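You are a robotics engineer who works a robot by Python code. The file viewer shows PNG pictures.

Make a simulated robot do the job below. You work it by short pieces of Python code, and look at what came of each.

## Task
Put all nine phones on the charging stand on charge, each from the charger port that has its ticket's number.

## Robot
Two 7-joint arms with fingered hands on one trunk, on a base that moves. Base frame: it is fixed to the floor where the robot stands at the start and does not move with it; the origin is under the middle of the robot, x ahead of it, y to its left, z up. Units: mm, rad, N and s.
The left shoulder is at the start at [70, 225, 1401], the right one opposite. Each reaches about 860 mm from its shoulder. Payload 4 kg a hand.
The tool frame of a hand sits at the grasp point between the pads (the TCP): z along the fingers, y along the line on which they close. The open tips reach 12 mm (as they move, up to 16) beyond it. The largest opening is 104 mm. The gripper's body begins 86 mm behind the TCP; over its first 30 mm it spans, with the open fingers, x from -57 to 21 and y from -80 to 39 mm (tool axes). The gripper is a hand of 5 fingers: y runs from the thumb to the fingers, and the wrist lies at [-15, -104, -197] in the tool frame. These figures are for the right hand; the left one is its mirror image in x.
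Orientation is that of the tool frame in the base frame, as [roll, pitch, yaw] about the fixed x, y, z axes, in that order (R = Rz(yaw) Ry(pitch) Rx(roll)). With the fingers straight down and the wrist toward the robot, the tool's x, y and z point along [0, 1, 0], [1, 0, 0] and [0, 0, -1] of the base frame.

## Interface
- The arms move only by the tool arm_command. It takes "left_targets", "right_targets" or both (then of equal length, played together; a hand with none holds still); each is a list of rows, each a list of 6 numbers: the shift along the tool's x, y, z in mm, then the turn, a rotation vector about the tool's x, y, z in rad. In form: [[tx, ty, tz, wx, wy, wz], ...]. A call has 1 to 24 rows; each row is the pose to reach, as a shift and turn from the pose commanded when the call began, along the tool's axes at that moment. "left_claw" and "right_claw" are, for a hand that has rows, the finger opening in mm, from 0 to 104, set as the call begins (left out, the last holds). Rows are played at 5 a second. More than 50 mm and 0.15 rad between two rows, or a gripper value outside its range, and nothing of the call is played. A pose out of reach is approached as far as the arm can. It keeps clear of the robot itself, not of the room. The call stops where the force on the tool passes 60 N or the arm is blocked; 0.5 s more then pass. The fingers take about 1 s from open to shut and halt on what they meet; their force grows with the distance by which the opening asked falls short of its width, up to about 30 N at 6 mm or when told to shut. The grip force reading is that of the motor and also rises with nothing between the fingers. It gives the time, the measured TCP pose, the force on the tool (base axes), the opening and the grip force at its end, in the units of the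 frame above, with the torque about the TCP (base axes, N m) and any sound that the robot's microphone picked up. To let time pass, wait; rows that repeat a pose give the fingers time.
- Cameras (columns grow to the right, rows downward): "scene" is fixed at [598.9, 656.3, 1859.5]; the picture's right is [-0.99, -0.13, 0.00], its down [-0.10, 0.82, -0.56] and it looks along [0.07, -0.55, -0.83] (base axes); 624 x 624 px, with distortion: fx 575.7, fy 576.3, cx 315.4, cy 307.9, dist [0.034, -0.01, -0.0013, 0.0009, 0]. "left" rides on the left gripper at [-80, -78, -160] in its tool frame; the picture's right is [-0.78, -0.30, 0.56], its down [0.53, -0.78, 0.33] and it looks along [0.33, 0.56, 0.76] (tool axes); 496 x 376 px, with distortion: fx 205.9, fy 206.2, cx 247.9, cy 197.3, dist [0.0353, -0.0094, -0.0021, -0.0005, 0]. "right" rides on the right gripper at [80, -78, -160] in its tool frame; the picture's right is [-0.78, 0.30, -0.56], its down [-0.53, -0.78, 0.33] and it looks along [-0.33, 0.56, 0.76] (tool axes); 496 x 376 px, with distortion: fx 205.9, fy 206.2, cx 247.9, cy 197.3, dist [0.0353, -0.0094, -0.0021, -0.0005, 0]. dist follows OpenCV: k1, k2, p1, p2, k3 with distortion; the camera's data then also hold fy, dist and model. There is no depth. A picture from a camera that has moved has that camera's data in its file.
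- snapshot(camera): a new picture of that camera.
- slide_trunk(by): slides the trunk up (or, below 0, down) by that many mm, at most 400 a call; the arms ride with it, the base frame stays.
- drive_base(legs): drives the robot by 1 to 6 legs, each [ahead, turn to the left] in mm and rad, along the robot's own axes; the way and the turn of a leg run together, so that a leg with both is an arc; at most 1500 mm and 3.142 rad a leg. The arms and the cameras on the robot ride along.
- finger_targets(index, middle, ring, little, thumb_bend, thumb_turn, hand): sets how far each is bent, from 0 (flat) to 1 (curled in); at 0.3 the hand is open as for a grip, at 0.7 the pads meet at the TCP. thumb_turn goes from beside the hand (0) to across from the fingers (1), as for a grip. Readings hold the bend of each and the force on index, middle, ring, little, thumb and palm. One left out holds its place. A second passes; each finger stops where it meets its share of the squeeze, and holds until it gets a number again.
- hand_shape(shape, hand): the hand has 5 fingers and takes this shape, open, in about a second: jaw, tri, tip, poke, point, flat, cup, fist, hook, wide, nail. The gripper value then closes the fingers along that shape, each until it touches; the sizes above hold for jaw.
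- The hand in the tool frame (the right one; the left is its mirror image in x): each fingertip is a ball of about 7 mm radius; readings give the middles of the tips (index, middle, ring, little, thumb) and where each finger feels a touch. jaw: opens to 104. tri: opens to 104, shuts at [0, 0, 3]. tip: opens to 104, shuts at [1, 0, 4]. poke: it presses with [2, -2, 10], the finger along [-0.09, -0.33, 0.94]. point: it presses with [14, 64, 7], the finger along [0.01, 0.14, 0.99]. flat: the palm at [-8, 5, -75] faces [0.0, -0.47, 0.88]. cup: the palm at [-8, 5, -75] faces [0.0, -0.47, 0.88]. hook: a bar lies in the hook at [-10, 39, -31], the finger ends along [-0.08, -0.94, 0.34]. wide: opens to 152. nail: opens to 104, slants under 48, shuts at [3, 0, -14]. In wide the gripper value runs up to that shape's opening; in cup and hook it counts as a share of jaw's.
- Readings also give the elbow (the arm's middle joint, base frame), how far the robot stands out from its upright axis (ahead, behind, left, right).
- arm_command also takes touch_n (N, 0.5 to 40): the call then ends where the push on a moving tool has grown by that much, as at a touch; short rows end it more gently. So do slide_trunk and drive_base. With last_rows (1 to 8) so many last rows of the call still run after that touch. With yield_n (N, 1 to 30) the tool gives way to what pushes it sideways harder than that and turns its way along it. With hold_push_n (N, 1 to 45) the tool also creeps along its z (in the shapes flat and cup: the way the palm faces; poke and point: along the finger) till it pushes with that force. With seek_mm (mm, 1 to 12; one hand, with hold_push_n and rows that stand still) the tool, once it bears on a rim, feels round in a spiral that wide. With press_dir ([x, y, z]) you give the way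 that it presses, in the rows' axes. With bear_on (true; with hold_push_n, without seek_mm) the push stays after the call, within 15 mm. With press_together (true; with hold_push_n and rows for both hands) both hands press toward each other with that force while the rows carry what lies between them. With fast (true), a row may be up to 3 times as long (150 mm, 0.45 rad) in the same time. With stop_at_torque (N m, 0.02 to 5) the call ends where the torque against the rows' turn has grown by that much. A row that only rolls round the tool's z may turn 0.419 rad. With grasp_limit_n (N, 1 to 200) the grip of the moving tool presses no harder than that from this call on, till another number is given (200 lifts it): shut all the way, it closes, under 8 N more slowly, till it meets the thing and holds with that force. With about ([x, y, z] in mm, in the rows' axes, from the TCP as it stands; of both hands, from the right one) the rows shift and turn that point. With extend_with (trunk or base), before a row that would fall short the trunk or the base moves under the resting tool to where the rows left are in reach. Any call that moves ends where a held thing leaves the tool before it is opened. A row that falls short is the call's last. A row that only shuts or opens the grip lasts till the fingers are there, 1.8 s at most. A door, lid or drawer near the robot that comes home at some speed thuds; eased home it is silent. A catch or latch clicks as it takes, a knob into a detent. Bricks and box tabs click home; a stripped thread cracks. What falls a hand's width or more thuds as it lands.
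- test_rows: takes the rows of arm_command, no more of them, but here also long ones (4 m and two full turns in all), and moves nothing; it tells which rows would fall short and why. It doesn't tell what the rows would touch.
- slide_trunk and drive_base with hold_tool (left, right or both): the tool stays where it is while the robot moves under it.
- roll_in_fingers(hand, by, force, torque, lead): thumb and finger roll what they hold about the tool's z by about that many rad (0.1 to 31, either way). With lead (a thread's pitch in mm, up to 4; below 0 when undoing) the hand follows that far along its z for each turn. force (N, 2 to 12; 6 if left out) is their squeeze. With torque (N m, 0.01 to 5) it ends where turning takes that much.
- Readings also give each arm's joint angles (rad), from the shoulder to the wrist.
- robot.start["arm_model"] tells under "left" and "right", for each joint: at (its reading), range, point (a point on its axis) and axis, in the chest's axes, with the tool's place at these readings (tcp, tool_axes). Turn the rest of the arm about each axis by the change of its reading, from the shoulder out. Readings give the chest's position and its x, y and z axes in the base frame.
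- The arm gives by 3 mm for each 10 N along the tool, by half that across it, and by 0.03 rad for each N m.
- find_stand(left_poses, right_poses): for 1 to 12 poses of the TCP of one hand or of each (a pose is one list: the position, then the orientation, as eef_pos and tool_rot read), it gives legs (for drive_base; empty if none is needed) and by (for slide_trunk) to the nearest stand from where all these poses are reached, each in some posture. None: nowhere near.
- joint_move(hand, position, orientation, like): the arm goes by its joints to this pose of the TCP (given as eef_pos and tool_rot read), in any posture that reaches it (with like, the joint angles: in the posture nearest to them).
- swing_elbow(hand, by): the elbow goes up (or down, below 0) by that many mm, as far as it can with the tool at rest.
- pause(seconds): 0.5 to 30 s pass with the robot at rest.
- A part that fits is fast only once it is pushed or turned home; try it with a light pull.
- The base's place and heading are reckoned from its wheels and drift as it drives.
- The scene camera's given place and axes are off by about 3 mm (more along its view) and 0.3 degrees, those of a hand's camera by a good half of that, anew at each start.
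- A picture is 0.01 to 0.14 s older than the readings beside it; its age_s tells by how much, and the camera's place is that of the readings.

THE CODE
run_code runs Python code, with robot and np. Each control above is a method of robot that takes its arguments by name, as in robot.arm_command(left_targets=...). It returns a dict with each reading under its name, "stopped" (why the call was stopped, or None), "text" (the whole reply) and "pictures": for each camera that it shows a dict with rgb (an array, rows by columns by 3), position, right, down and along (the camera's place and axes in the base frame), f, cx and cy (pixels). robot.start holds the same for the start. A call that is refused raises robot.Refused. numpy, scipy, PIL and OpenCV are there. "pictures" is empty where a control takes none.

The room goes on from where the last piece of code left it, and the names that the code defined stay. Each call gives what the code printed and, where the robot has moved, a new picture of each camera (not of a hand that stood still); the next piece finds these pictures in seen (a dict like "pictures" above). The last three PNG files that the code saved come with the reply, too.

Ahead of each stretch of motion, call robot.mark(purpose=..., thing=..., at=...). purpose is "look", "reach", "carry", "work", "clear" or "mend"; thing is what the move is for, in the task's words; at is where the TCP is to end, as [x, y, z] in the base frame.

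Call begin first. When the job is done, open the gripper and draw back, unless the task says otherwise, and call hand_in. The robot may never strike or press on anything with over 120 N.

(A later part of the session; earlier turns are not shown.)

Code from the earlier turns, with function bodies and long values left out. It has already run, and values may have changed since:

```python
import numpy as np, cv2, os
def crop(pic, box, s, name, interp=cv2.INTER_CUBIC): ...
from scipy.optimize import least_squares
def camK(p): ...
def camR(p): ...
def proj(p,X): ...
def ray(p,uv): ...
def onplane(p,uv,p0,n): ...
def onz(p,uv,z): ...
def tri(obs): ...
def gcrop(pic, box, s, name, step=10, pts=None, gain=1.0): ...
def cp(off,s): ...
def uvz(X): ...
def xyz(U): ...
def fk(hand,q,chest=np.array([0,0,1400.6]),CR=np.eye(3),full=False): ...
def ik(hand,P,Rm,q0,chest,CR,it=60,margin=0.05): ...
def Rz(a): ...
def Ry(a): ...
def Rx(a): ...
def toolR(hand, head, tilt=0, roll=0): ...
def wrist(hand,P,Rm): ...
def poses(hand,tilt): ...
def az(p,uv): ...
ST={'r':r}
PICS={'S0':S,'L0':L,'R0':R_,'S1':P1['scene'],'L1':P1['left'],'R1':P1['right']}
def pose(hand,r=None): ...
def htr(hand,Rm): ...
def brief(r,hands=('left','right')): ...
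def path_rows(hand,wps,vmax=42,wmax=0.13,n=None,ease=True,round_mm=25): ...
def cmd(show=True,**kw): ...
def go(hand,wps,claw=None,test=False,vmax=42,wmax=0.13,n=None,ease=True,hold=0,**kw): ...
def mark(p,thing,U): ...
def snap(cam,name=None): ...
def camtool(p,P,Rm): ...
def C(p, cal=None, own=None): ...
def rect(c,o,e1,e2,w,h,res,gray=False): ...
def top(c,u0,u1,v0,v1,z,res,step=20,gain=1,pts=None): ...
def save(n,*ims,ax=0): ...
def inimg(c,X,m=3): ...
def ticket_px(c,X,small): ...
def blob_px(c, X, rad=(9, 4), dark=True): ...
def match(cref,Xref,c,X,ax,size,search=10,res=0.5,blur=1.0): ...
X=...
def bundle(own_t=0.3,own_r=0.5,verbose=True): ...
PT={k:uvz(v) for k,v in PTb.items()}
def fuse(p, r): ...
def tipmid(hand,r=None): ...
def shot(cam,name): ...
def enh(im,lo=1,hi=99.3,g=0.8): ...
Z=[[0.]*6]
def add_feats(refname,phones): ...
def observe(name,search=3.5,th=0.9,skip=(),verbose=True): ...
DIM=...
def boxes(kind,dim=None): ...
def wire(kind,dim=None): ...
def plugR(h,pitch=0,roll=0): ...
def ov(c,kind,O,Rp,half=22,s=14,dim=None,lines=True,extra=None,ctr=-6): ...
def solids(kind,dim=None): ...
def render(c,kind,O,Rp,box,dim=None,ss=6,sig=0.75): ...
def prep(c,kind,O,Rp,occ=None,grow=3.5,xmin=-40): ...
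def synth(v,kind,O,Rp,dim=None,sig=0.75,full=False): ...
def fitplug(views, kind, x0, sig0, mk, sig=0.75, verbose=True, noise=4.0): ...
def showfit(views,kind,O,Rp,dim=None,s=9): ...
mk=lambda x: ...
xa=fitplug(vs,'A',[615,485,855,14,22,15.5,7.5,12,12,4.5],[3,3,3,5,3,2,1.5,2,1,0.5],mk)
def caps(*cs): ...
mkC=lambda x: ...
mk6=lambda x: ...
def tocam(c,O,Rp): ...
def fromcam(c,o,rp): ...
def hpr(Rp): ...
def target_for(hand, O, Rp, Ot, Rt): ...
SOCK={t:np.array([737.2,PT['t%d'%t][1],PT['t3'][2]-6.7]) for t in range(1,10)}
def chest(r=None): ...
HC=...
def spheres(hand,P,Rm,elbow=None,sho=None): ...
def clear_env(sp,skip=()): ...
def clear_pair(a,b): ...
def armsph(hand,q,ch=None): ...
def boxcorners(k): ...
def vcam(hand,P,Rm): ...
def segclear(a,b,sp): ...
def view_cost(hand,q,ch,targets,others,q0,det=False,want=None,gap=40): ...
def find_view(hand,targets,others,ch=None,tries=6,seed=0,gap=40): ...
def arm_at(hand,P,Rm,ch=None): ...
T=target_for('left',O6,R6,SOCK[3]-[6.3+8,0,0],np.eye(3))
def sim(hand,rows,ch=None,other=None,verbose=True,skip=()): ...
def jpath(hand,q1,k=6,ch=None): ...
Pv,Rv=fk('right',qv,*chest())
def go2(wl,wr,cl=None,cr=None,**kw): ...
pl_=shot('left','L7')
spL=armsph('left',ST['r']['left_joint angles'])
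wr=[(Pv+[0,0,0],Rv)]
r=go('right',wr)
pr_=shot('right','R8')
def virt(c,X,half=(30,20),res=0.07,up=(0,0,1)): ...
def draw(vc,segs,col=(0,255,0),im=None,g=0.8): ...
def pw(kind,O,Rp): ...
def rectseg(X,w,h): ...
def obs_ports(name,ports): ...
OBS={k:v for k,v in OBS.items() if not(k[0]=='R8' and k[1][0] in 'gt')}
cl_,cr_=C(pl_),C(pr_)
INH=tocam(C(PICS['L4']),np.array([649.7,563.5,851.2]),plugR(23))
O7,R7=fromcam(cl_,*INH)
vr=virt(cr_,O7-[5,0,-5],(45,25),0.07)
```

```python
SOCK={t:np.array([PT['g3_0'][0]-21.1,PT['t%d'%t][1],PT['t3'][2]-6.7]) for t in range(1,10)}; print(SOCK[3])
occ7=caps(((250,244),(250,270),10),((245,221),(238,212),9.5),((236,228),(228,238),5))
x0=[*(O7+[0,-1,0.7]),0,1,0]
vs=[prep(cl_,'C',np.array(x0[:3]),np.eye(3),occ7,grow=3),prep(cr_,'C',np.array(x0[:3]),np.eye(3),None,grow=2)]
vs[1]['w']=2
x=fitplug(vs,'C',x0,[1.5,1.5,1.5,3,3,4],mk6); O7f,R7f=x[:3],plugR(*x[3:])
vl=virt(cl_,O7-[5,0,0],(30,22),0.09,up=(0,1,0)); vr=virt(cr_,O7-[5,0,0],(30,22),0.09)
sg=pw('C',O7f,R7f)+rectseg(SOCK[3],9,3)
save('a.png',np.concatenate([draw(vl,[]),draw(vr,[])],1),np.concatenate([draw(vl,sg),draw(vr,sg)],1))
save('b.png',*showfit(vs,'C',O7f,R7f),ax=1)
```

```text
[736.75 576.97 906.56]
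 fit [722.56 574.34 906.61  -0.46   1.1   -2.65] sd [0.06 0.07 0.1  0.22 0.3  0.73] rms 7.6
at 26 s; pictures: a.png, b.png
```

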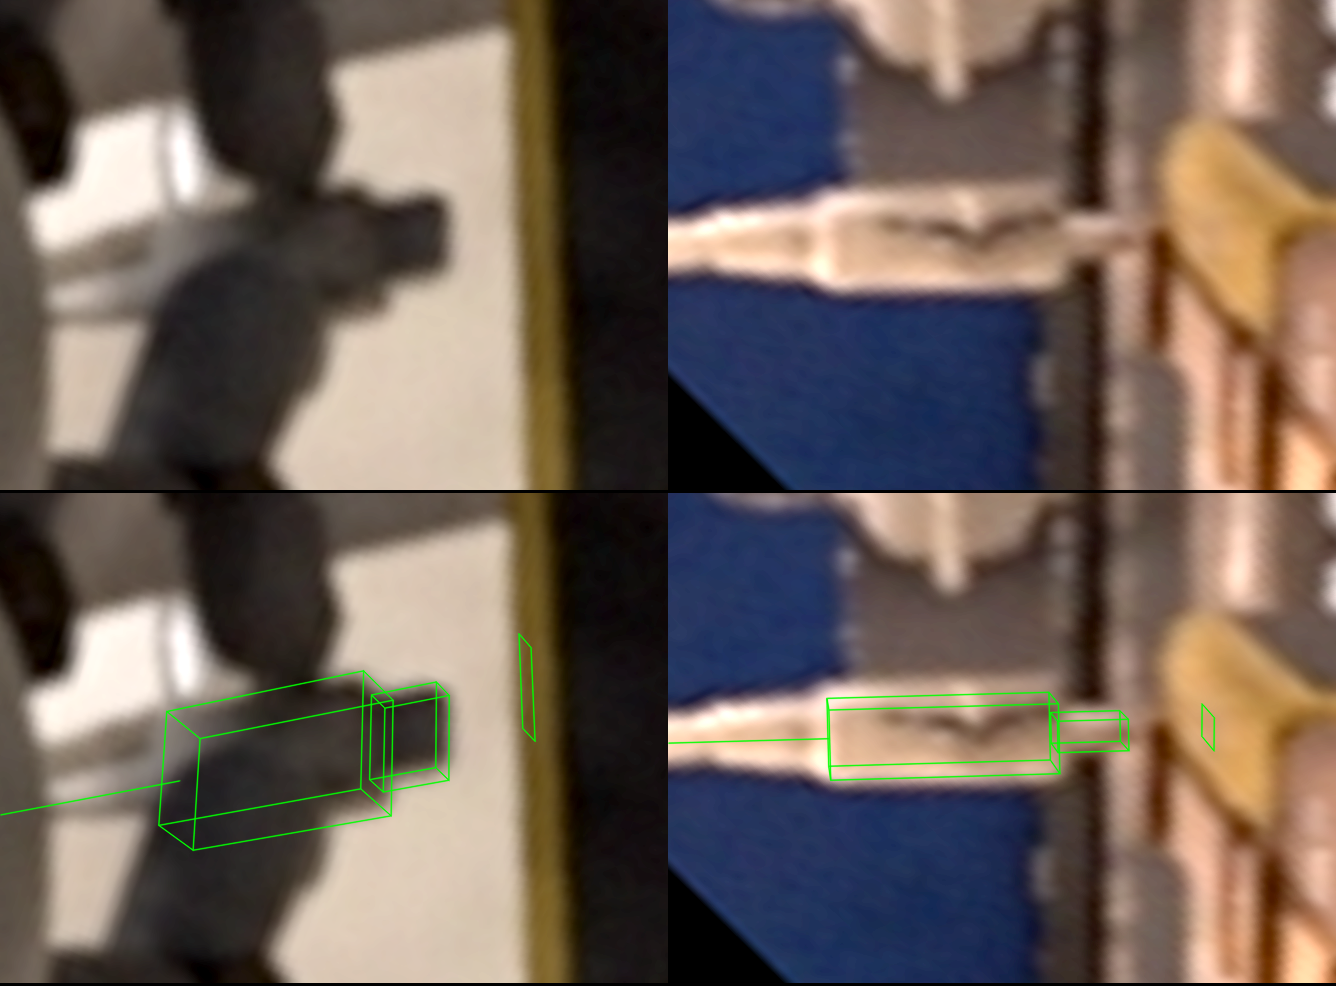

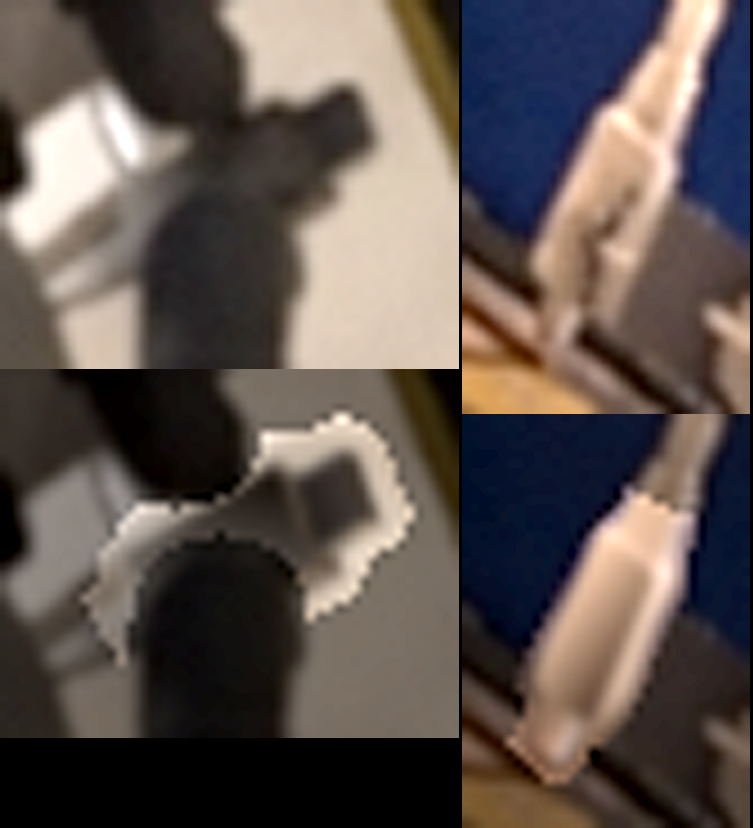

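```python
GAM=2.2
def synth(v,kind,O,Rp,dim=None,sig=0.75,full=False):
    ms=render(v['c'],kind,O,Rp,v['box'],dim,sig=v.get('sig',sig)); x,y=v['xx'],v['yy']; tot=np.clip(sum(ms.values()),0,1); bg=1-tot
    B=[bg*f for f in(1,x,y,x*x,x*y,y*y)]; reg=[0]*6
    if v.get('ao',True):
        g=cv2.GaussianBlur(tot,(0,0),2.5); gy,gx=np.gradient(g)
        B+=[bg*g,bg*gx*4,bg*gy*4]; reg+=[0.02]*3
    for k in sorted(ms):
        m=ms[k]; s=m.sum()+1e-6; cx,cy=(m*x).sum()/s,(m*y).sum()/s
        B+=[m,m*(x-cx),m*(y-cy)]; reg+=[v.get('reg',0.15),0.1 if k[0]=='m' else 0.3,0.1 if k[0]=='m' else 0.3]
    Bf=np.stack([b*np.ones_like(x) for b in B],-1); A=Bf[v['m']]; Yg=v['img'][v['m']]/255; Y=Yg**GAM
    w=1/(GAM*(Yg.mean(1)+0.05)**(GAM-1)); ws=np.median(w)
    inside=tot[v['m']]>0.7; mu=np.median(Y[inside],0) if inside.sum()>3 else Y.mean(0)
    Aw=A*(w/ws)[:,None]
    co=np.linalg.solve(Aw.T@Aw+np.diag(np.array(reg)**2+1e-6),Aw.T@((Y-mu)*(w/ws)[:,None]))
    if full: return np.clip(Bf@co+mu,0,1)**(1/GAM)*255
    return ((A@co+mu-Y)*w[:,None]*255).ravel()
cs=[C(PICS[k]) for k in('L2','L3','L4','L6')]
vsA=[prep(c,'A',xa[:3],plugR(xa[3])) for c in cs]
for sg_ in (0.55,0.75,0.95):
    xa2=fitplug(vsA,'A',[615,486,853.8,16,22,15.5,7.5,10,12,4.5],[3,3,3,5,3,2,1.5,2,1,0.5],mkC,sig=sg_)
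c2=C(PICS['L2'])
v=[prep(c2,'C',np.array([661.5,367.8,852.5]),plugR(-6))]; x=fitplug(v,'C',[661.5,367.8,852,-6,20,11.5,6,6.7,8.3,2.6],[3,3,.1,5,3,2,.3,.3,.3,0.3],mkC)
v=[prep(c2,'A',np.array([663,400,853]),plugR(-3))]; x=fitplug(v,'A',[663,400,853,-3,22,16,7.5,10,12,4.5],[3,3,.1,5,3,2,.3,2,1,0.3],mkC)
for v in vs: v['ao']=False
x=fitplug(vs,'C',x0,[1.5,1.5,1.5,3,3,6],mk6); O7f,R7f=x[:3],plugR(*x[3:])
x_=fitplug(vs,'C',[*x,20.2,11.5,6.2,6.3,8.3,2.8],[1.5,1.5,1.5,3,3,6,1,1,1,1,1,1],lambda x:(x[:3],plugR(*x[3:6]),dict(body=tuple(x[6:9]),metal=tuple(x[9:12]))))
save('b.png',*showfit(vs,'C',O7f,R7f),*showfit(vsA[:2],'A',*mkC(xa2),s=6),ax=1)
```

```text
fit [615.52 486.22 853.29  16.14  22.1   15.32   8.48   8.55  12.     2.91] sd [0.06 0.02 0.09 0.07 0.08 0.04 0.18 0.09 0.05 0.15] rms 4.6
 fit [615.73 486.26 853.49  16.02  22.75  15.42   8.2    8.36  11.99   2.92] sd [0.07 0.03 0.11 0.08 0.1  0.05 0.2  0.1  0.05 0.18] rms 4.5
 fit [615.9  486.31 853.61  15.98  23.    15.49   8.19   8.13  12.02   2.93] sd [0.08 0.03 0.12 0.09 0.11 0.05 0.21 0.1  0.06 0.2 ] rms 4.6
 fit [662.24 367.78 851.99  -6.23  21.7   11.11   5.6    9.34   8.18   2.64] sd [0.07 0.05 0.1  0.11 0.07 0.08 0.31 0.43 0.15 0.29] rms 2.8
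 fit [663.14 400.19 852.99  -3.02  21.55  15.15   7.71   9.22  12.68   4.51] sd [0.08 0.06 0.1  0.13 0.12 0.09 0.32 0.24 0.2  0.3 ] rms 2.8
 fit [722.72 574.43 907.05  -4.17   1.28   4.  ] sd [0.07 0.07 0.11 0.32 0.36 0.72] rms 6.7
 fit [722.17 574.76 906.93  -0.5    0.12   4.06  17.44  11.62   6.27   6.8    6.88   3.96] sd [0.09 0.07 0.12 0.4  0.43 1.02 0.18 0.15 0.2  0.13 0.14 0.28] rms 6.3
at 26 s; pictures: b.png
```

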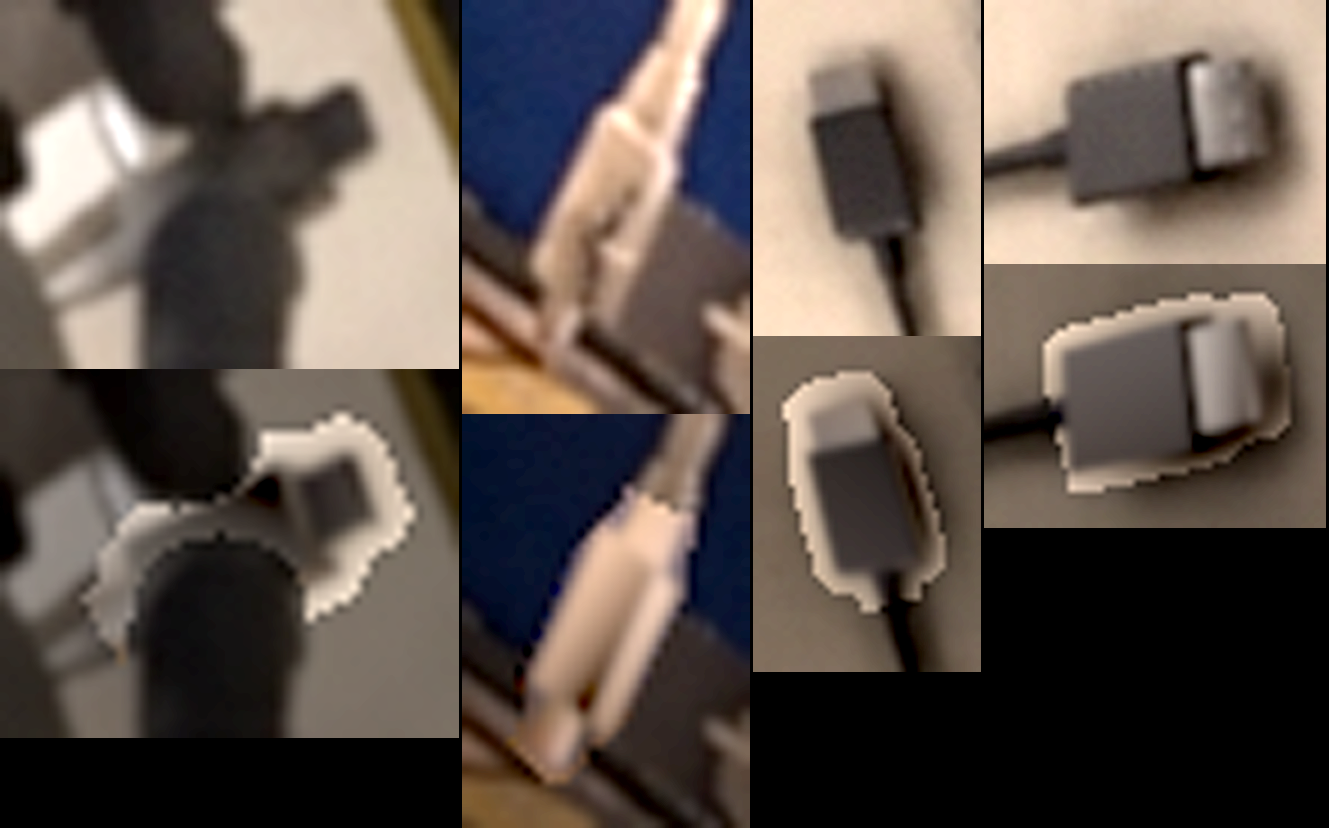

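```python
O7f=np.array([722.6,574.5,906.9]); R7f=plugR(-0.8,1,1.5)
INH=tocam(cl_,O7f,R7f)
T1=target_for('left',O7f,R7f,SOCK[3]-[6.5+3,0,0],np.eye(3)); T2=target_for('left',O7f,R7f,SOCK[3]-[0,0,0],np.eye(3))
mark('work','phone plug into phone 3',T2[0])
P,Rm=pose('left'); print(P,T1[0],T2[0])
rows=path_rows('left',[T1],n=2,ease=False)+[path_rows('left',[(T1[0]+(T2[0]-T1[0])*s,T2[1])],n=1)[0] for s in np.linspace(0,1,6)[1:]]
r=cmd(left_targets=rows,touch_n=4)
print(r['left_touch'],r['left_wrist_torque'])
def look2(n,kind,X,obsv=True,sock=None,w=(9,3)):
    a=shot('left','L%s'%n); b=shot('right','R%s'%n); return a,b
pl_,pr_=shot('left','L9'),shot('right','R9'); pr_['position']=PICS['R8']['position']; pr_['own']=PICS['R8']['own']
for k in('right','down','along'): pr_[k]=PICS['R8'][k]
observe('L9',skip=('g1_4','g1_5','g1_6','g1_7'))
def register(name,own_t=0.6,own_r=1.0):
    fs=[f for (k,f) in OBS if k==name]; p=PICS[name]
    if not fs: return
    X=np.array([PT[f] for f in fs]); uv=np.array([OBS[(name,f)] for f in fs])
    s=least_squares(lambda o:np.r_[((proj(C(p,own=o),X)-uv)/0.15).ravel(),o/np.array([own_t]*3+[own_r]*3)],np.zeros(6),loss='soft_l1',f_scale=1.5)
    p['own']=s.x; print(name,'own',s.x,'rms px %.2f'%(np.sqrt((s.fun[:-6]**2).mean())*0.15))
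register('L9')
cl_,cr_=C(pl_),C(pr_); O9,R9=fromcam(cl_,*INH); print(O9,hpr(R9))
vl=virt(cl_,O9-[5,0,0],(30,22),0.09,up=(0,1,0)); vr=virt(cr_,O9-[5,0,0],(30,22),0.09)
sg=pw('C',O9,R9)+rectseg(SOCK[3],9,3)
save('a.png',np.concatenate([draw(vl,[]),draw(vr,[])],1),np.concatenate([draw(vl,sg),draw(vr,sg)],1))
```

```text
[711.41 576.17 903.2 ] [715.97 578.39 903.02] [725.47 578.39 903.02]
t 27.9 stopped stopped in row 7 (left hand): the force on the tool changed by as much as was asked; the commanded pose now lies on the row's line, as far along as the tool got
  left P [720.  579.1 903.2] h/t/r [ 0.8 -1.  -1.5] F [0.2 0.  0.3] w 4.0 g 12.4 tips [-3.9, 8.6, -12.0] [-2.9, -13.3, -14.2] ff [11.5, 0.0, 0.1, 0.0, 11.4, 0.0] elb [ 482.  679. 1178.] q [ 0.77  0.35 -1.25  1.29  0.42 -1.82  2.33]
  >> left joints allow a turn about the tool's z of: [2.443, -1.222] | stopped in row 7 (left hand): the force on the tool changed by as much as was asked; the commanded pose now lies on the row's line, as far along as the tool got
[[0.8, 2.6, -7.2], None, None, None, [1.1, -7.6, -6.8]] [0.02, 0.0, 0.01]
L9 7 feats; shift [0.08 0.62] [0.34 0.22]
L9 own [ 0.36  0.6   0.38 -0.88 -0.65 -2.73] rms px 0.29
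[730.97 577.23 906.41] [-0.3   0.2   0.01]
at 28 s; pictures: scene, left, a.png
```

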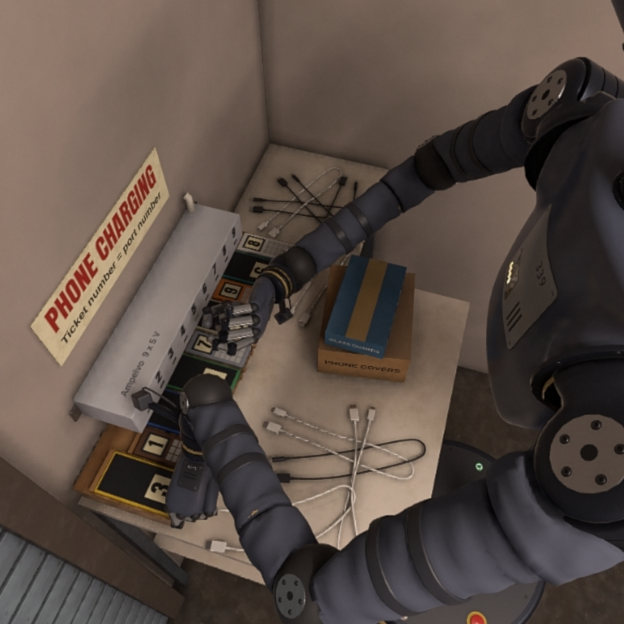

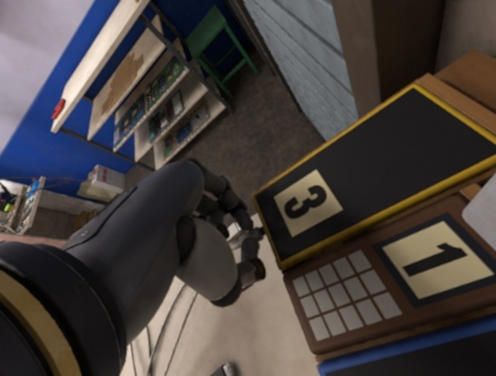

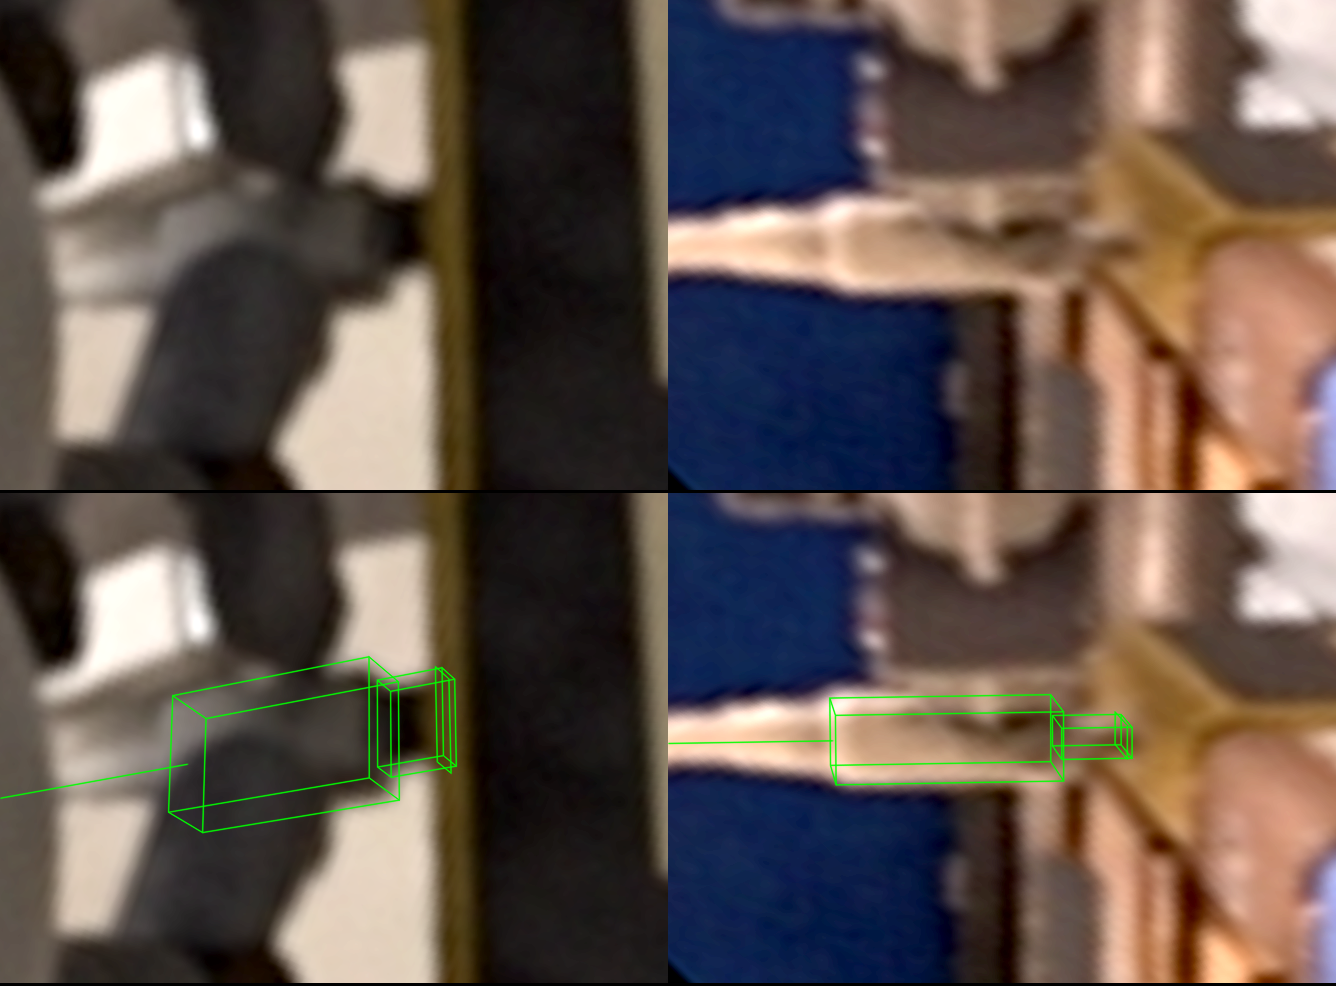

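```python
P,Rm=pose('left'); pd=Rm.T@np.array([1.,0,0]); print(pd)
r=cmd(left_targets=Z*3,hold_push_n=10,seek_mm=2.5,press_dir=[float(a) for a in pd])
print(r['left_touch'],r['left_wrist_torque'],r.get('left_mean force'))
def same_pose(p,q):
    for k in('position','right','down','along','own'):
        if k in q: p[k]=q[k]
BADF=('g1_4','g1_5','g1_6','g1_7','g3_2','g3_3')
pl_,pr_=shot('left','L10'),shot('right','R10'); same_pose(pr_,PICS['R8'])
observe('L10',skip=BADF); register('L10')
cl_,cr_=C(pl_),C(pr_); O9,R9=fromcam(cl_,*INH); print(O9,hpr(R9))
vl=virt(cl_,O9-[5,0,0],(30,22),0.09,up=(0,1,0)); vr=virt(cr_,O9-[5,0,0],(30,22),0.09)
sg=pw('C',O9,R9)+rectseg(SOCK[3],9,3)
save('a.png',np.concatenate([draw(vl,[]),draw(vr,[])],1),np.concatenate([draw(vl,sg),draw(vr,sg)],1))
```

```text
[-1.   -0.01 -0.02]
t 31.5 stopped stopped in row 3 (left hand): it sank and bears again, or is held from two sides; the commanded pose is now the measured one
  left P [729.2 579.3 904.4] h/t/r [ 1.2 -0.3 -1.3] F [-4.   0.3  2.1] w 4.2 g 11.8 tips [-4.1, 8.3, -13.2] [-1.9, -12.6, -14.2] ff [13.0, 0.0, 0.0, 0.0, 12.5, 0.0] elb [ 486.  672. 1180.] q [ 0.78  0.33 -1.24  1.26  0.41 -1.81  2.33]
  >> left joints allow a turn about the tool's z of: [2.443, -1.222] | the left tool went since the first touch: [7.4, -1.6, 0.7] | stopped in row 3 (left hand): it sank and bears again, or is held from two sides; the commanded pose is now the measured one
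[[-1.2, 3.8, -8.3], None, None, None, [0.0, -9.9, -7.3]] [-0.06, -0.08, -0.01] [-4.88, 1.8, 0.56]
L10 5 feats; shift [ 0.33 -0.33] [0.28 0.2 ]
L10 own [-0.24 -0.04  0.59 -0.08 -0.39 -0.5 ] rms px 0.29
[739.38 577.66 907.79] [0.12 0.8  0.  ]
at 31 s; pictures: scene, left, a.png
```

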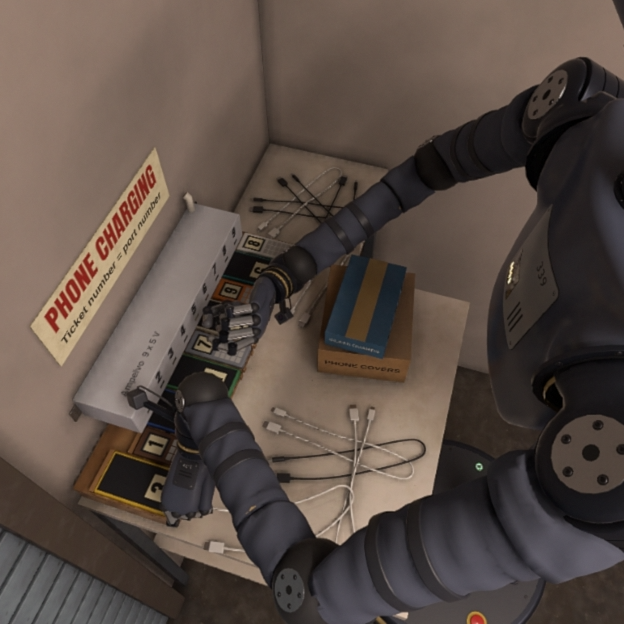

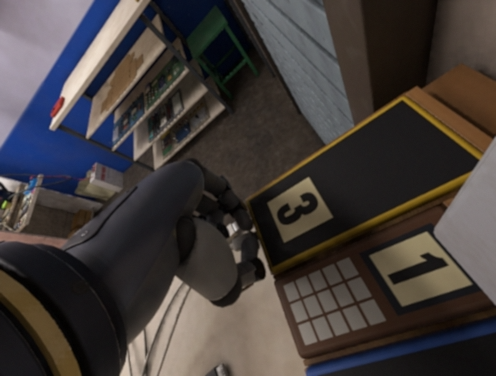

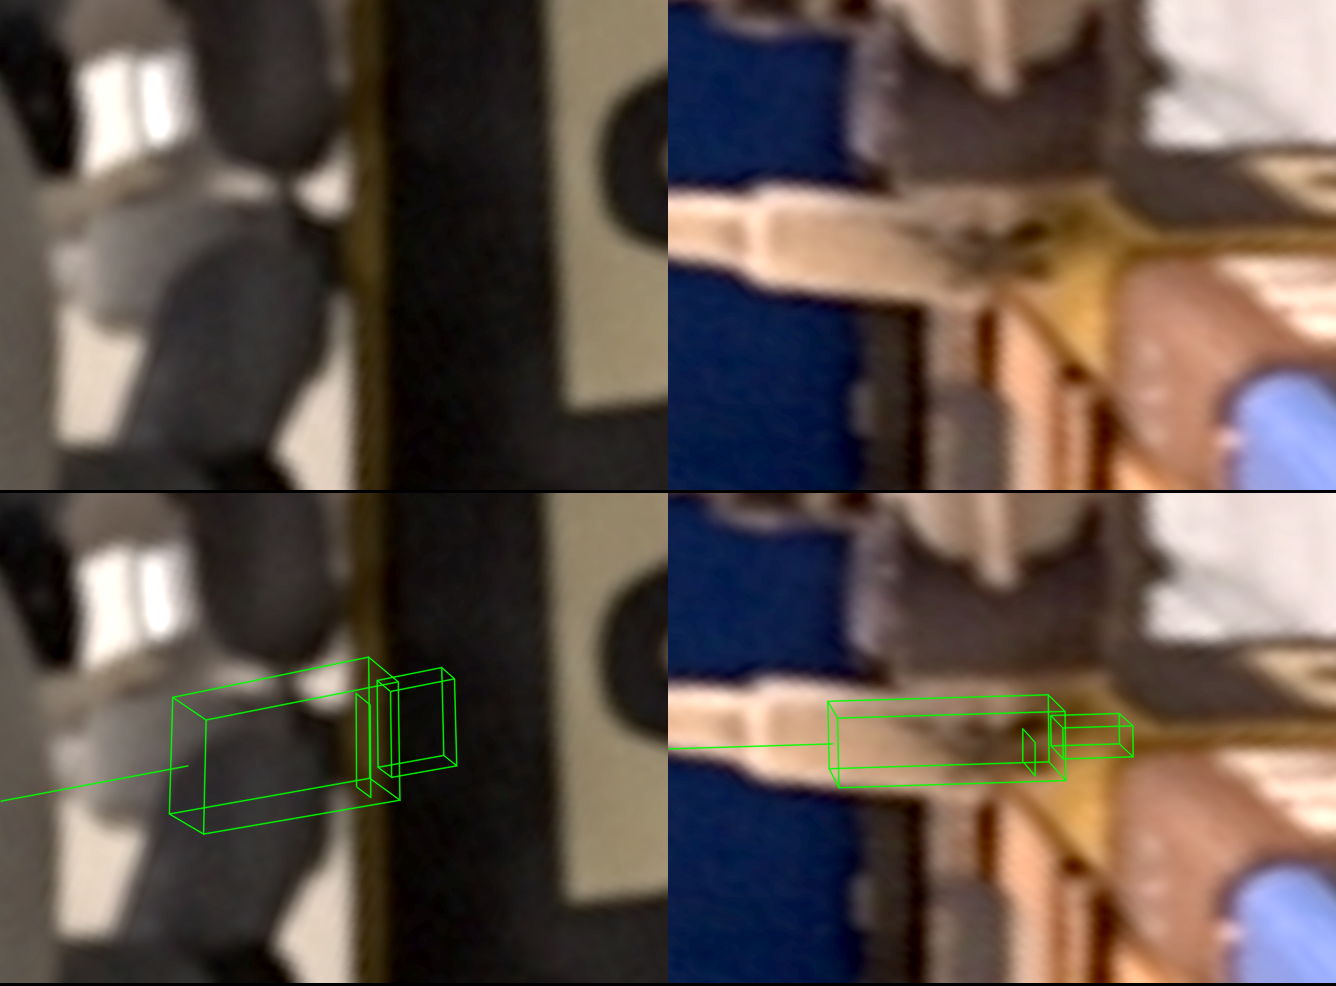

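```python
P,Rm=pose('left')
mark('mend','phone plug of the left white cable',P+[-8,0,-0.5])
r=go('left',[(P+[-8,0,-0.5],Rm)],n=4,ease=False)
print(r['left_touch'])
pl_,pr_=shot('left','L11'),shot('right','R11'); same_pose(pr_,PICS['R8'])
observe('L11',skip=BADF); register('L11')
cl_,cr_=C(pl_),C(pr_); O9,R9=fromcam(cl_,*INH); print(O9,hpr(R9))
X=np.array([724,577,906.5])
vl=virt(cl_,X,(30,22),0.09,up=(0,1,0)); vr=virt(cr_,X,(30,22),0.09)
sg=pw('C',O9,R9)+rectseg(SOCK[3],9,3)
save('a.png',np.concatenate([draw(vl,[]),draw(vr,[])],1),np.concatenate([draw(vl,sg),draw(vr,sg)],1))
ps_=shot('scene','S2'); save('b.png',top(C(ps_),360,760,280,640,852,0.45))
```

```text
t 32.8 stopped stopped in row 4 (left hand): the held thing left the tool; the commanded pose is now the measured one
  left P [723.9 580.1 903.6] h/t/r [ 1.1 -0.5 -1.4] F [ 0.4 -0.8 -0.6] w 0.3 g 7.7 tips [-5.1, 4.7, -12.9] [-2.4, -7.0, -13.3] ff [0.0, 0.1, 0.1, 0.0, 0.0, 0.0] elb [ 483.  675. 1175.] q [ 0.77  0.34 -1.24  1.29  0.41 -1.82  2.34]
  >> left joints allow a turn about the tool's z of: [2.443, -1.222] | stopped in row 4 (left hand): the held thing left the tool; the commanded pose is now the measured one
Traceback (most recent call last):
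  File "code37", line 5, in <module>
    print(r['left_touch'])
          ~^^^^^^^^^^^^^^
KeyError: 'left_touch'
at 33 s; pictures: scene, left
```

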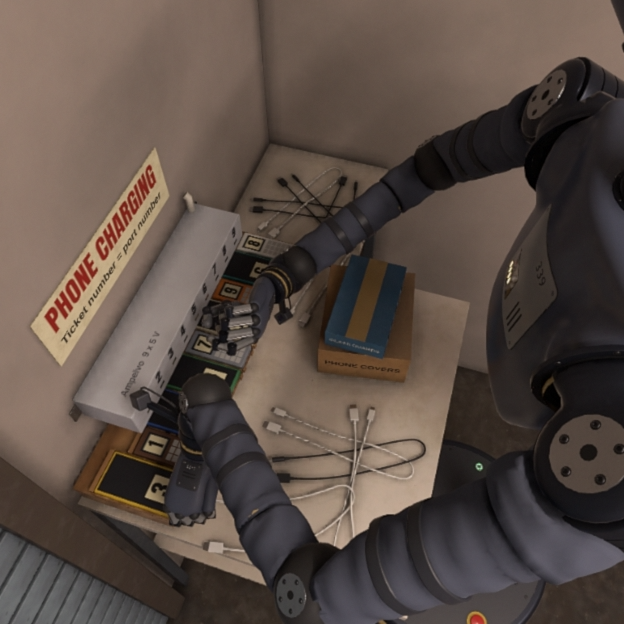

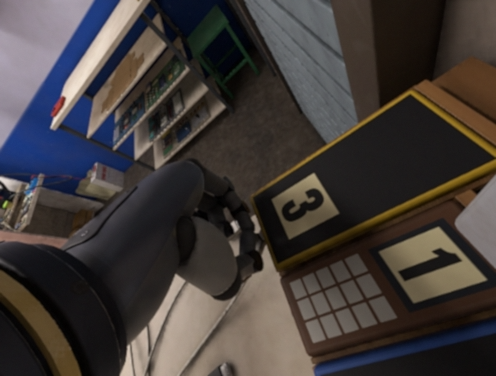

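```python
pl_,pr_=shot('left','L11'),shot('right','R11'); same_pose(pr_,PICS['R8'])
observe('L11',skip=BADF); register('L11')
cl_,cr_=C(pl_),C(pr_)
vr=virt(cr_,[715,577,885],(60,50),0.15)
save('a.png',enh(gcrop(cl_,(130,170,330,376),4.5,None)),draw(vr,[]),ax=1)
ps_=shot('scene','S2'); save('b.png',top(C(ps_),360,760,280,640,852,0.45))
```

```text
L11 5 feats; shift [0.08 0.39] [0.26 0.23]
L11 own [0.16 0.46 0.48 0.08 0.65 1.2 ] rms px 0.27
at 33 s; pictures: a.png, b.png
```

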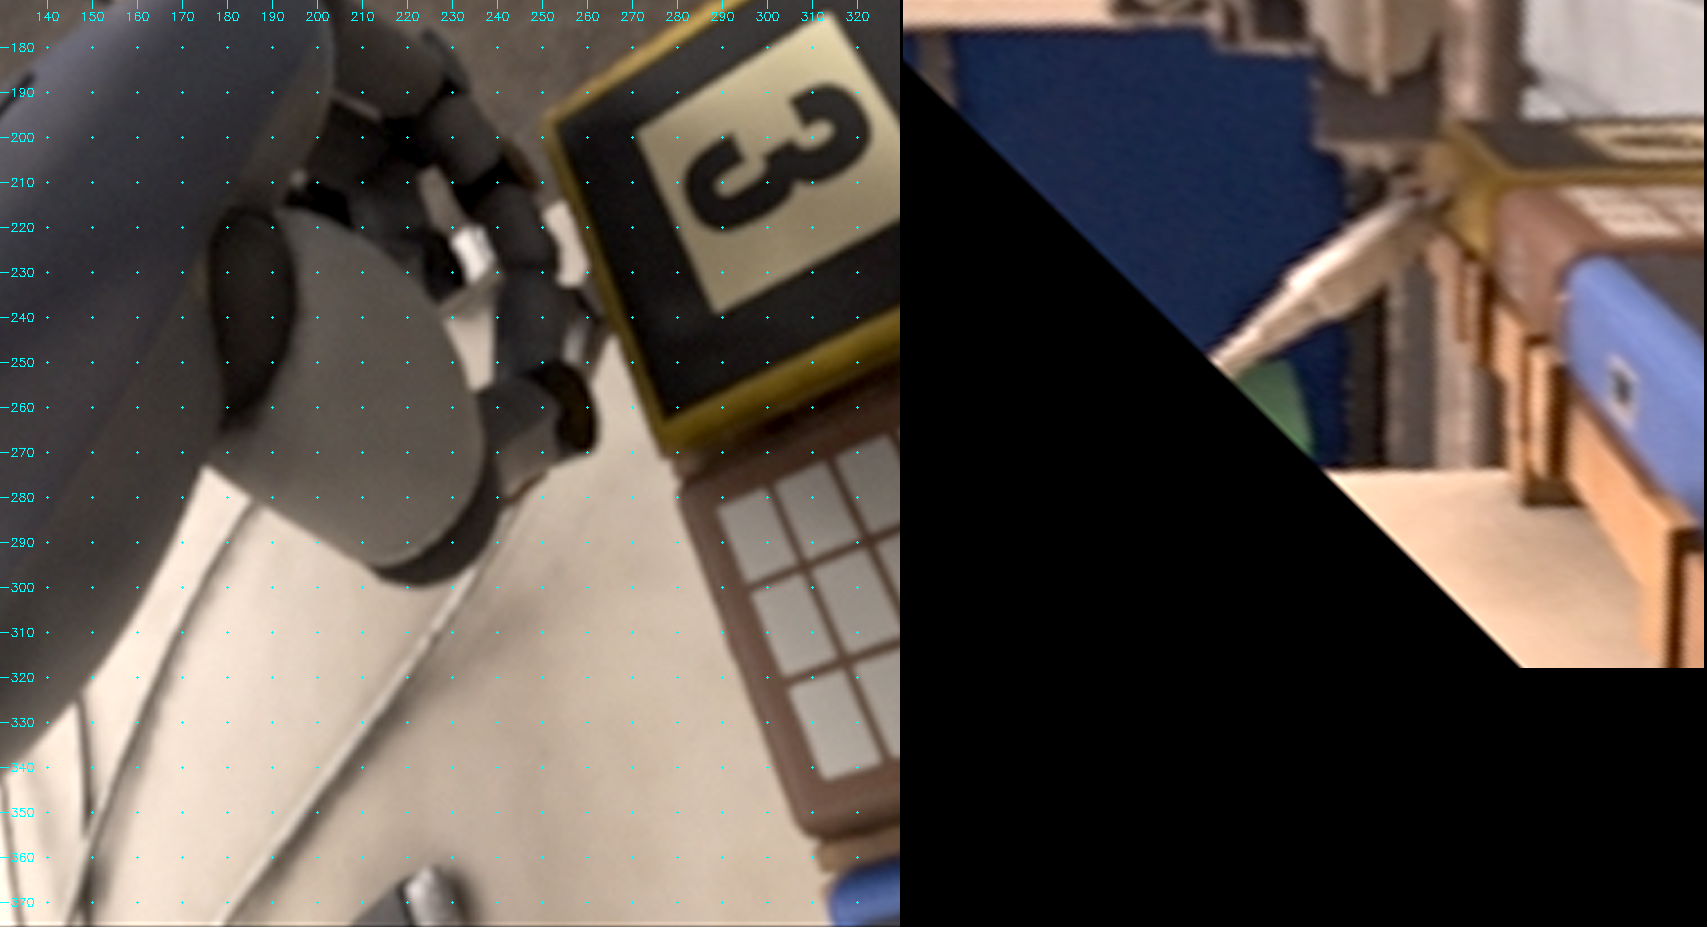

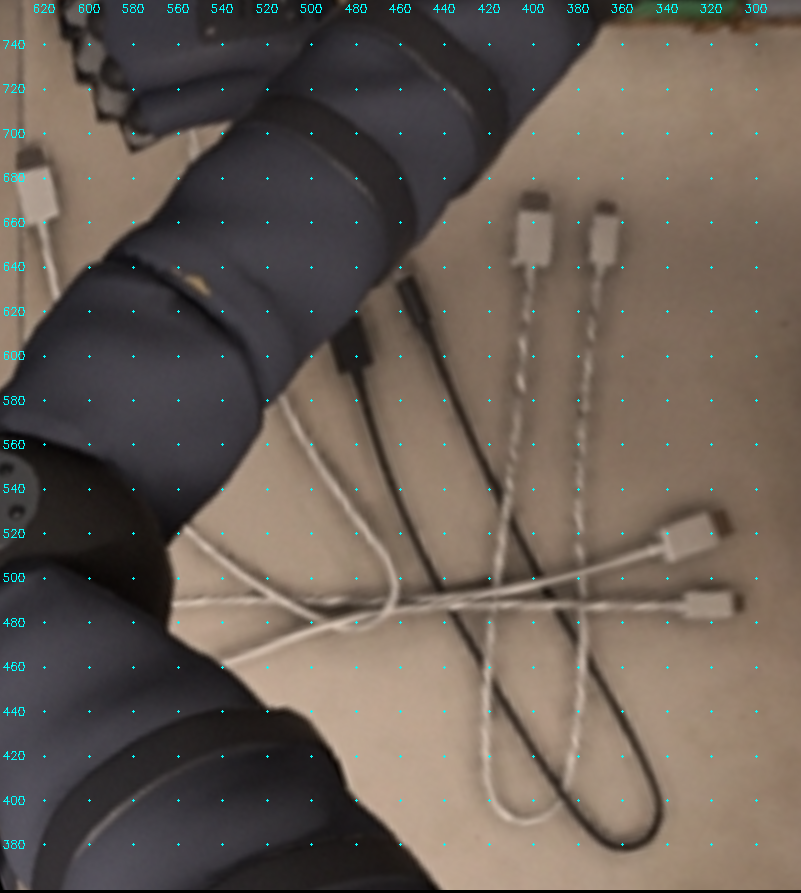

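```python
Rm=toolR('left',15,25); G=np.array([722,571,896.]); Pt=G-Rm@np.array([0,0,38.])
P,R0=pose('left')
wp=[(P+[-5,-1,10],R0),(Pt,Rm)]
spR=armsph('right',ST['r']['right_joint angles'])
sim('left',path_rows('left',wp),other=spR)
mark('mend','phone plug of the left white cable',Pt)
r=go('left',wp)
def shape(hand,s):
    r=robot.hand_shape(shape=s,hand=hand); ST['r']=r; brief(r,[hand]); return r
r=shape('left','tip'); print(r['left_fingertips'])
pl_,pr_=shot('left','L12'),shot('right','R12'); same_pose(pr_,PICS['R8'])
observe('L12',skip=BADF); register('L12')
cl_,cr_=C(pl_),C(pr_)
X=np.array([722,572,897.])
vl=virt(cl_,X,(40,32),0.12,up=(0,1,0)); vr=virt(cr_,X,(40,32),0.12)
save('a.png',draw(vl,rectseg(SOCK[3],9,3)),draw(vr,rectseg(SOCK[3],9,3)),ax=1)
```

```text
left 6 rows; q [ 0.65  0.38 -1.26  1.54  0.13 -1.93  2.85] {'stand': (11.8, 0), 'charger': (31.0, 0), 'other': (41.6, 2), 'ikerr': (-0.2, 0)}
t 34.5 stopped None
  left P [707.3 564.7 929.6] h/t/r [15.  25.1  0.1] F [-0.1 -0.5  0.6] w 0.3 g 12.4 tips [-3.7, 2.9, -13.3] [-0.8, -6.9, -15.9] ff [0.1, 0.0, 0.0, 0.0, 0.1, 0.0] elb [ 447.  678. 1153.] q [ 0.63  0.37 -1.24  1.54  0.1  -1.94  2.83]
  >> left joints allow a turn about the tool's z of: [6.283, -1.047]
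t 35.4 stopped None
  left P [707.1 565.2 929.4] h/t/r [15.  25.1  0.1] F [ 0.3 -0.1  0.2] w 92.2 g 0.0 tips [-1.2, 55.4, 3.3] [-0.7, -57.1, 1.9] ff [0.0, 0.0, 0.0, 0.0, 0.0, 0.0] elb [ 447.  680. 1149.] q [ 0.63  0.37 -1.24  1.54  0.1  -1.94  2.83]
[[-1.2, 55.4, 3.3], [9.5, -4.2, -48.5], [24.9, -5.4, -59.4], [36.0, -8.3, -63.1], [-0.7, -57.1, 1.9]]
L12 7 feats; shift [ 0.65 -0.01] [0.24 0.22]
L12 own [-0.15  0.37  1.22  0.23 -0.02  0.75] rms px 0.16
at 36 s; pictures: scene, left, a.png
```

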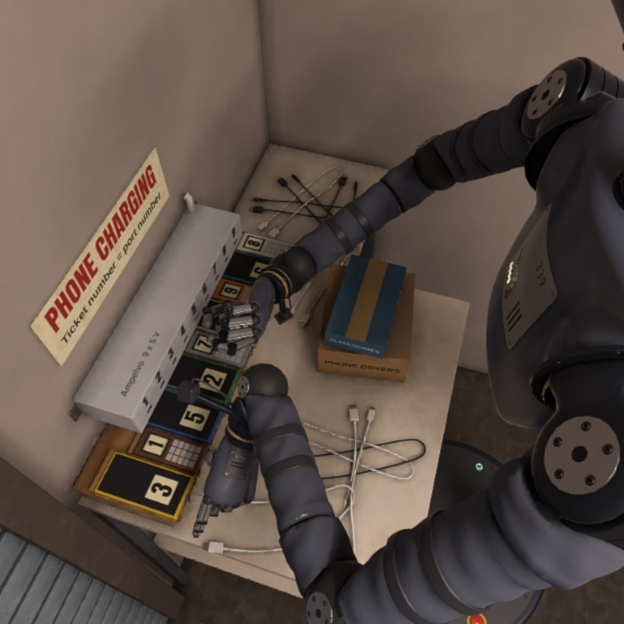

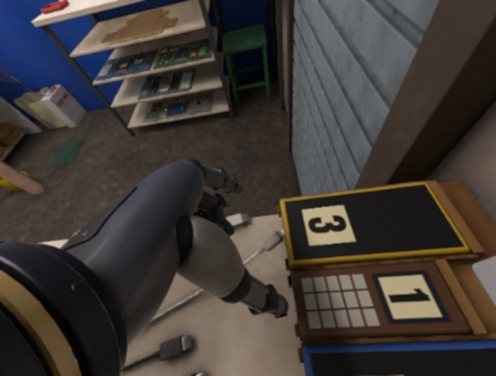

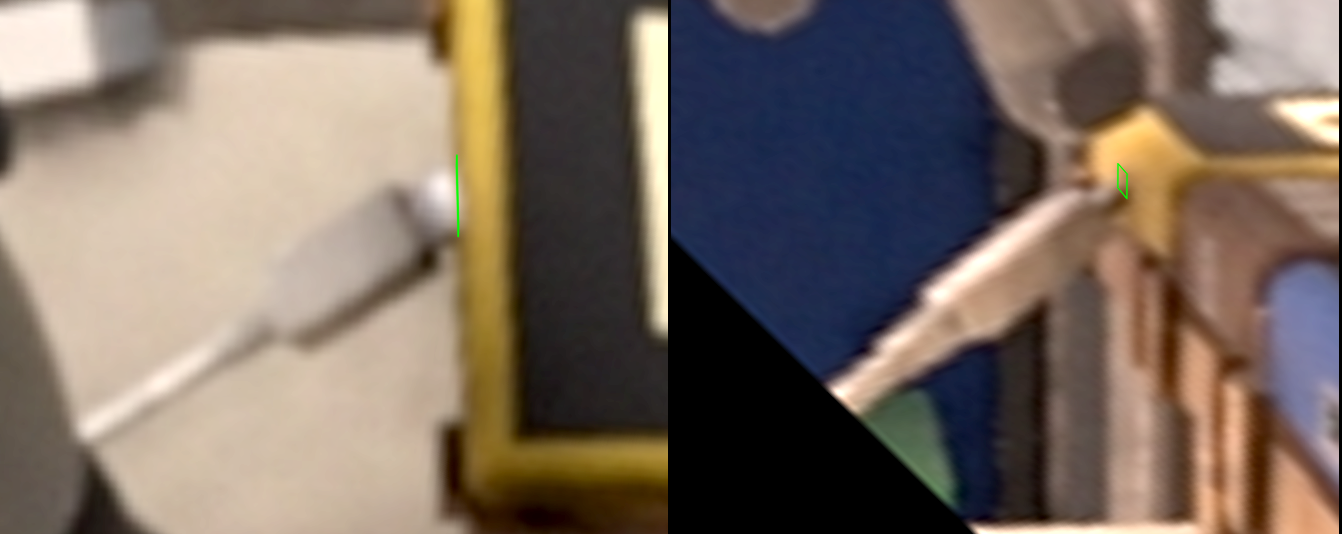

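```python
DIM['C']=dict(body=(21,11.5,6.3),metal=(6.8,8.3,2.8)); DIM['A']=dict(body=(22.3,15.5,8),metal=(9.5,12,4.4))
x=np.array([732.3,574.3,903.3,17,33,0])
for it in range(2):
    vs=[prep(cl_,'C',x[:3],plugR(*x[3:]),None,grow=3),prep(cr_,'C',x[:3],plugR(*x[3:]),None,grow=2)]; vs[1]['w']=2
    for v in vs: v['ao']=False
    x=fitplug(vs,'C',x,[2,2,2,8,8,12],mk6)
Oh,Rh=x[:3],plugR(*x[3:]); print('tip',Oh+Rh[:,0]*6.8)
sg=pw('C',Oh,Rh)
vl=virt(cl_,X,(30,22),0.09,up=(0,1,0)); vr=virt(cr_,X,(30,22),0.09)
save('a.png',np.concatenate([draw(vl,[]),draw(vr,[])],1),np.concatenate([draw(vl,sg),draw(vr,sg)],1))
```

```text
fit [732.44 574.91 902.93  22.66  31.31 -15.04] sd [0.05 0.08 0.08 0.33 0.27 0.51] rms 5.3
 fit [732.44 574.95 902.89  22.81  31.12 -15.38] sd [0.05 0.08 0.09 0.32 0.31 0.54] rms 5.1
tip [737.81 577.21 906.41]
at 36 s; pictures: a.png
```

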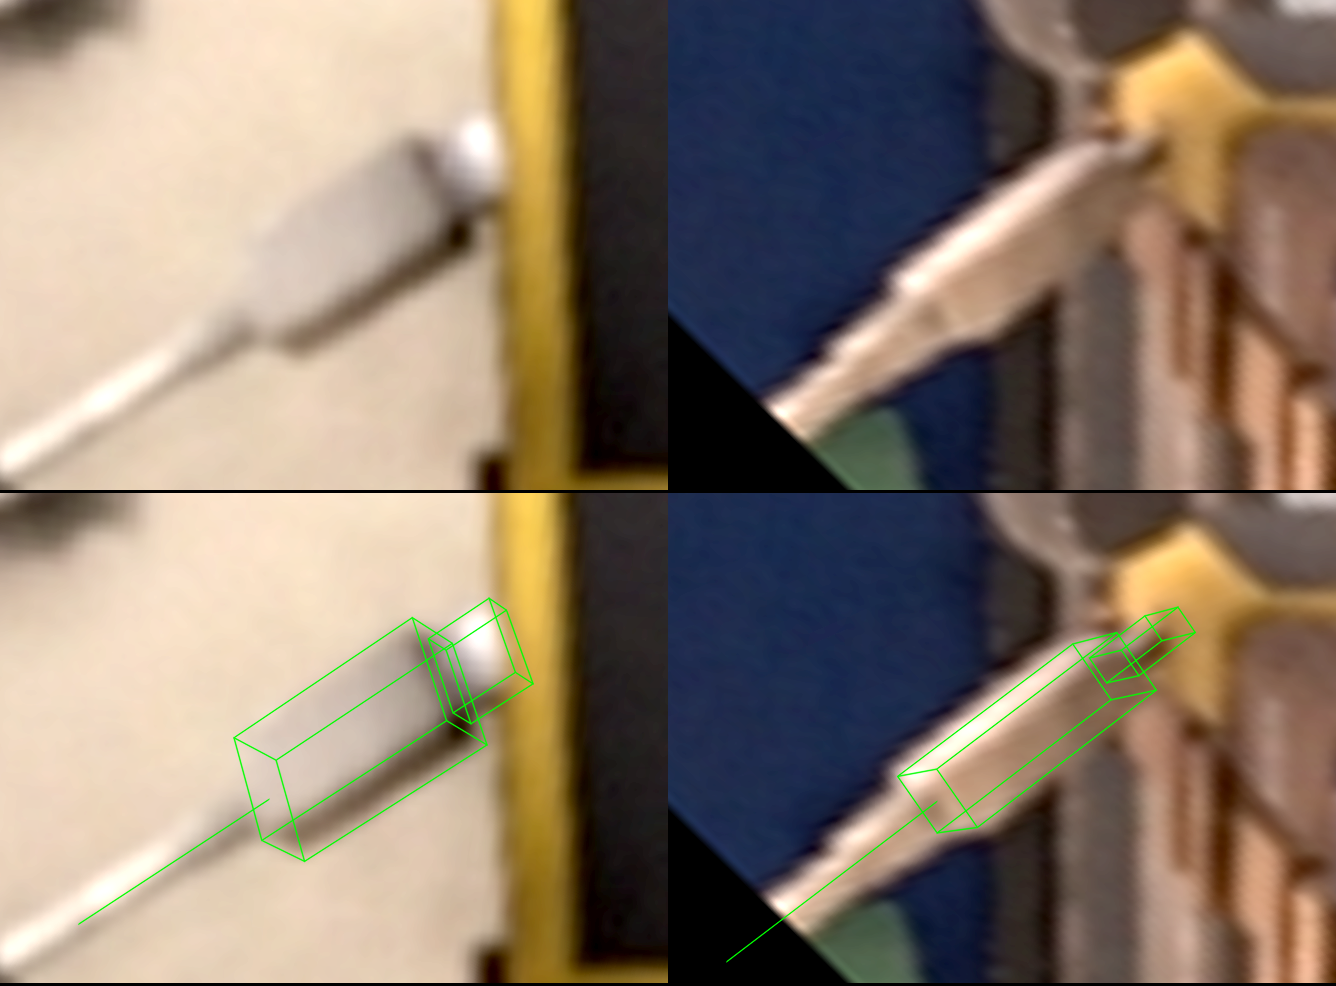

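```python
HC_NAIL=list(HC)
HC_TIP=HC[:5]+[((10,25,-65),(5,36,-32),12),((5,36,-32),(1,14,3),8)]+HC[7:10]+[((3,-35,-95),(2,-40,-48),19),((2,-40,-48),(1,-30,-22),12),((1,-30,-22),(1,-14,3),8)]+HC[13:]
HC=HC_TIP
BASE={'right':np.diag([1,-1,-1.]),'left':np.diag([-1,1,-1.])}
G=Oh-Rh[:,0]*14.5
for hd,pt,ro in ((22,31,-15),(17,31,-12),(17,35,-10),(15,31,-8)):
    Rg=plugR(hd,pt,ro)@BASE['left']; Pg=G-Rg@np.array([-1,0,3.0])
    wp=[(Pg-Rg[:,2]*14,Rg),(Pg,Rg)]
    sim('left',path_rows('left',wp),other=spR)
Rg=plugR(17,31,-12)@BASE['left']; Pg=G-Rg@np.array([-1,0,3.0]); print(G,Pg)
```

```text
left 4 rows; q [ 0.54  0.45 -1.19  1.56  0.07 -1.64  2.96] {'table': (35.3, 3), 'stand': (1.7, 3), 'ikerr': (-0.0, 3)}
left 4 rows; q [ 0.56  0.46 -1.23  1.56  0.06 -1.64  2.92] {'table': (35.9, 3), 'stand': (2.4, 3), 'ikerr': (-0.0, 3)}
left 4 rows; q [ 0.55  0.44 -1.27  1.54 -0.02 -1.66  2.99] {'table': (36.4, 3), 'stand': (2.3, 3), 'ikerr': (-0.0, 3)}
left 4 rows; q [ 0.57  0.43 -1.25  1.53  0.04 -1.69  2.91] {'table': (36.9, 3), 'stand': (2.6, 3), 'ikerr': (-0.2, 3)}
[721.   570.14 895.4 ] [718.55 570.05 897.4 ]
at 36 s; pictures: none, as the robot has not moved
```

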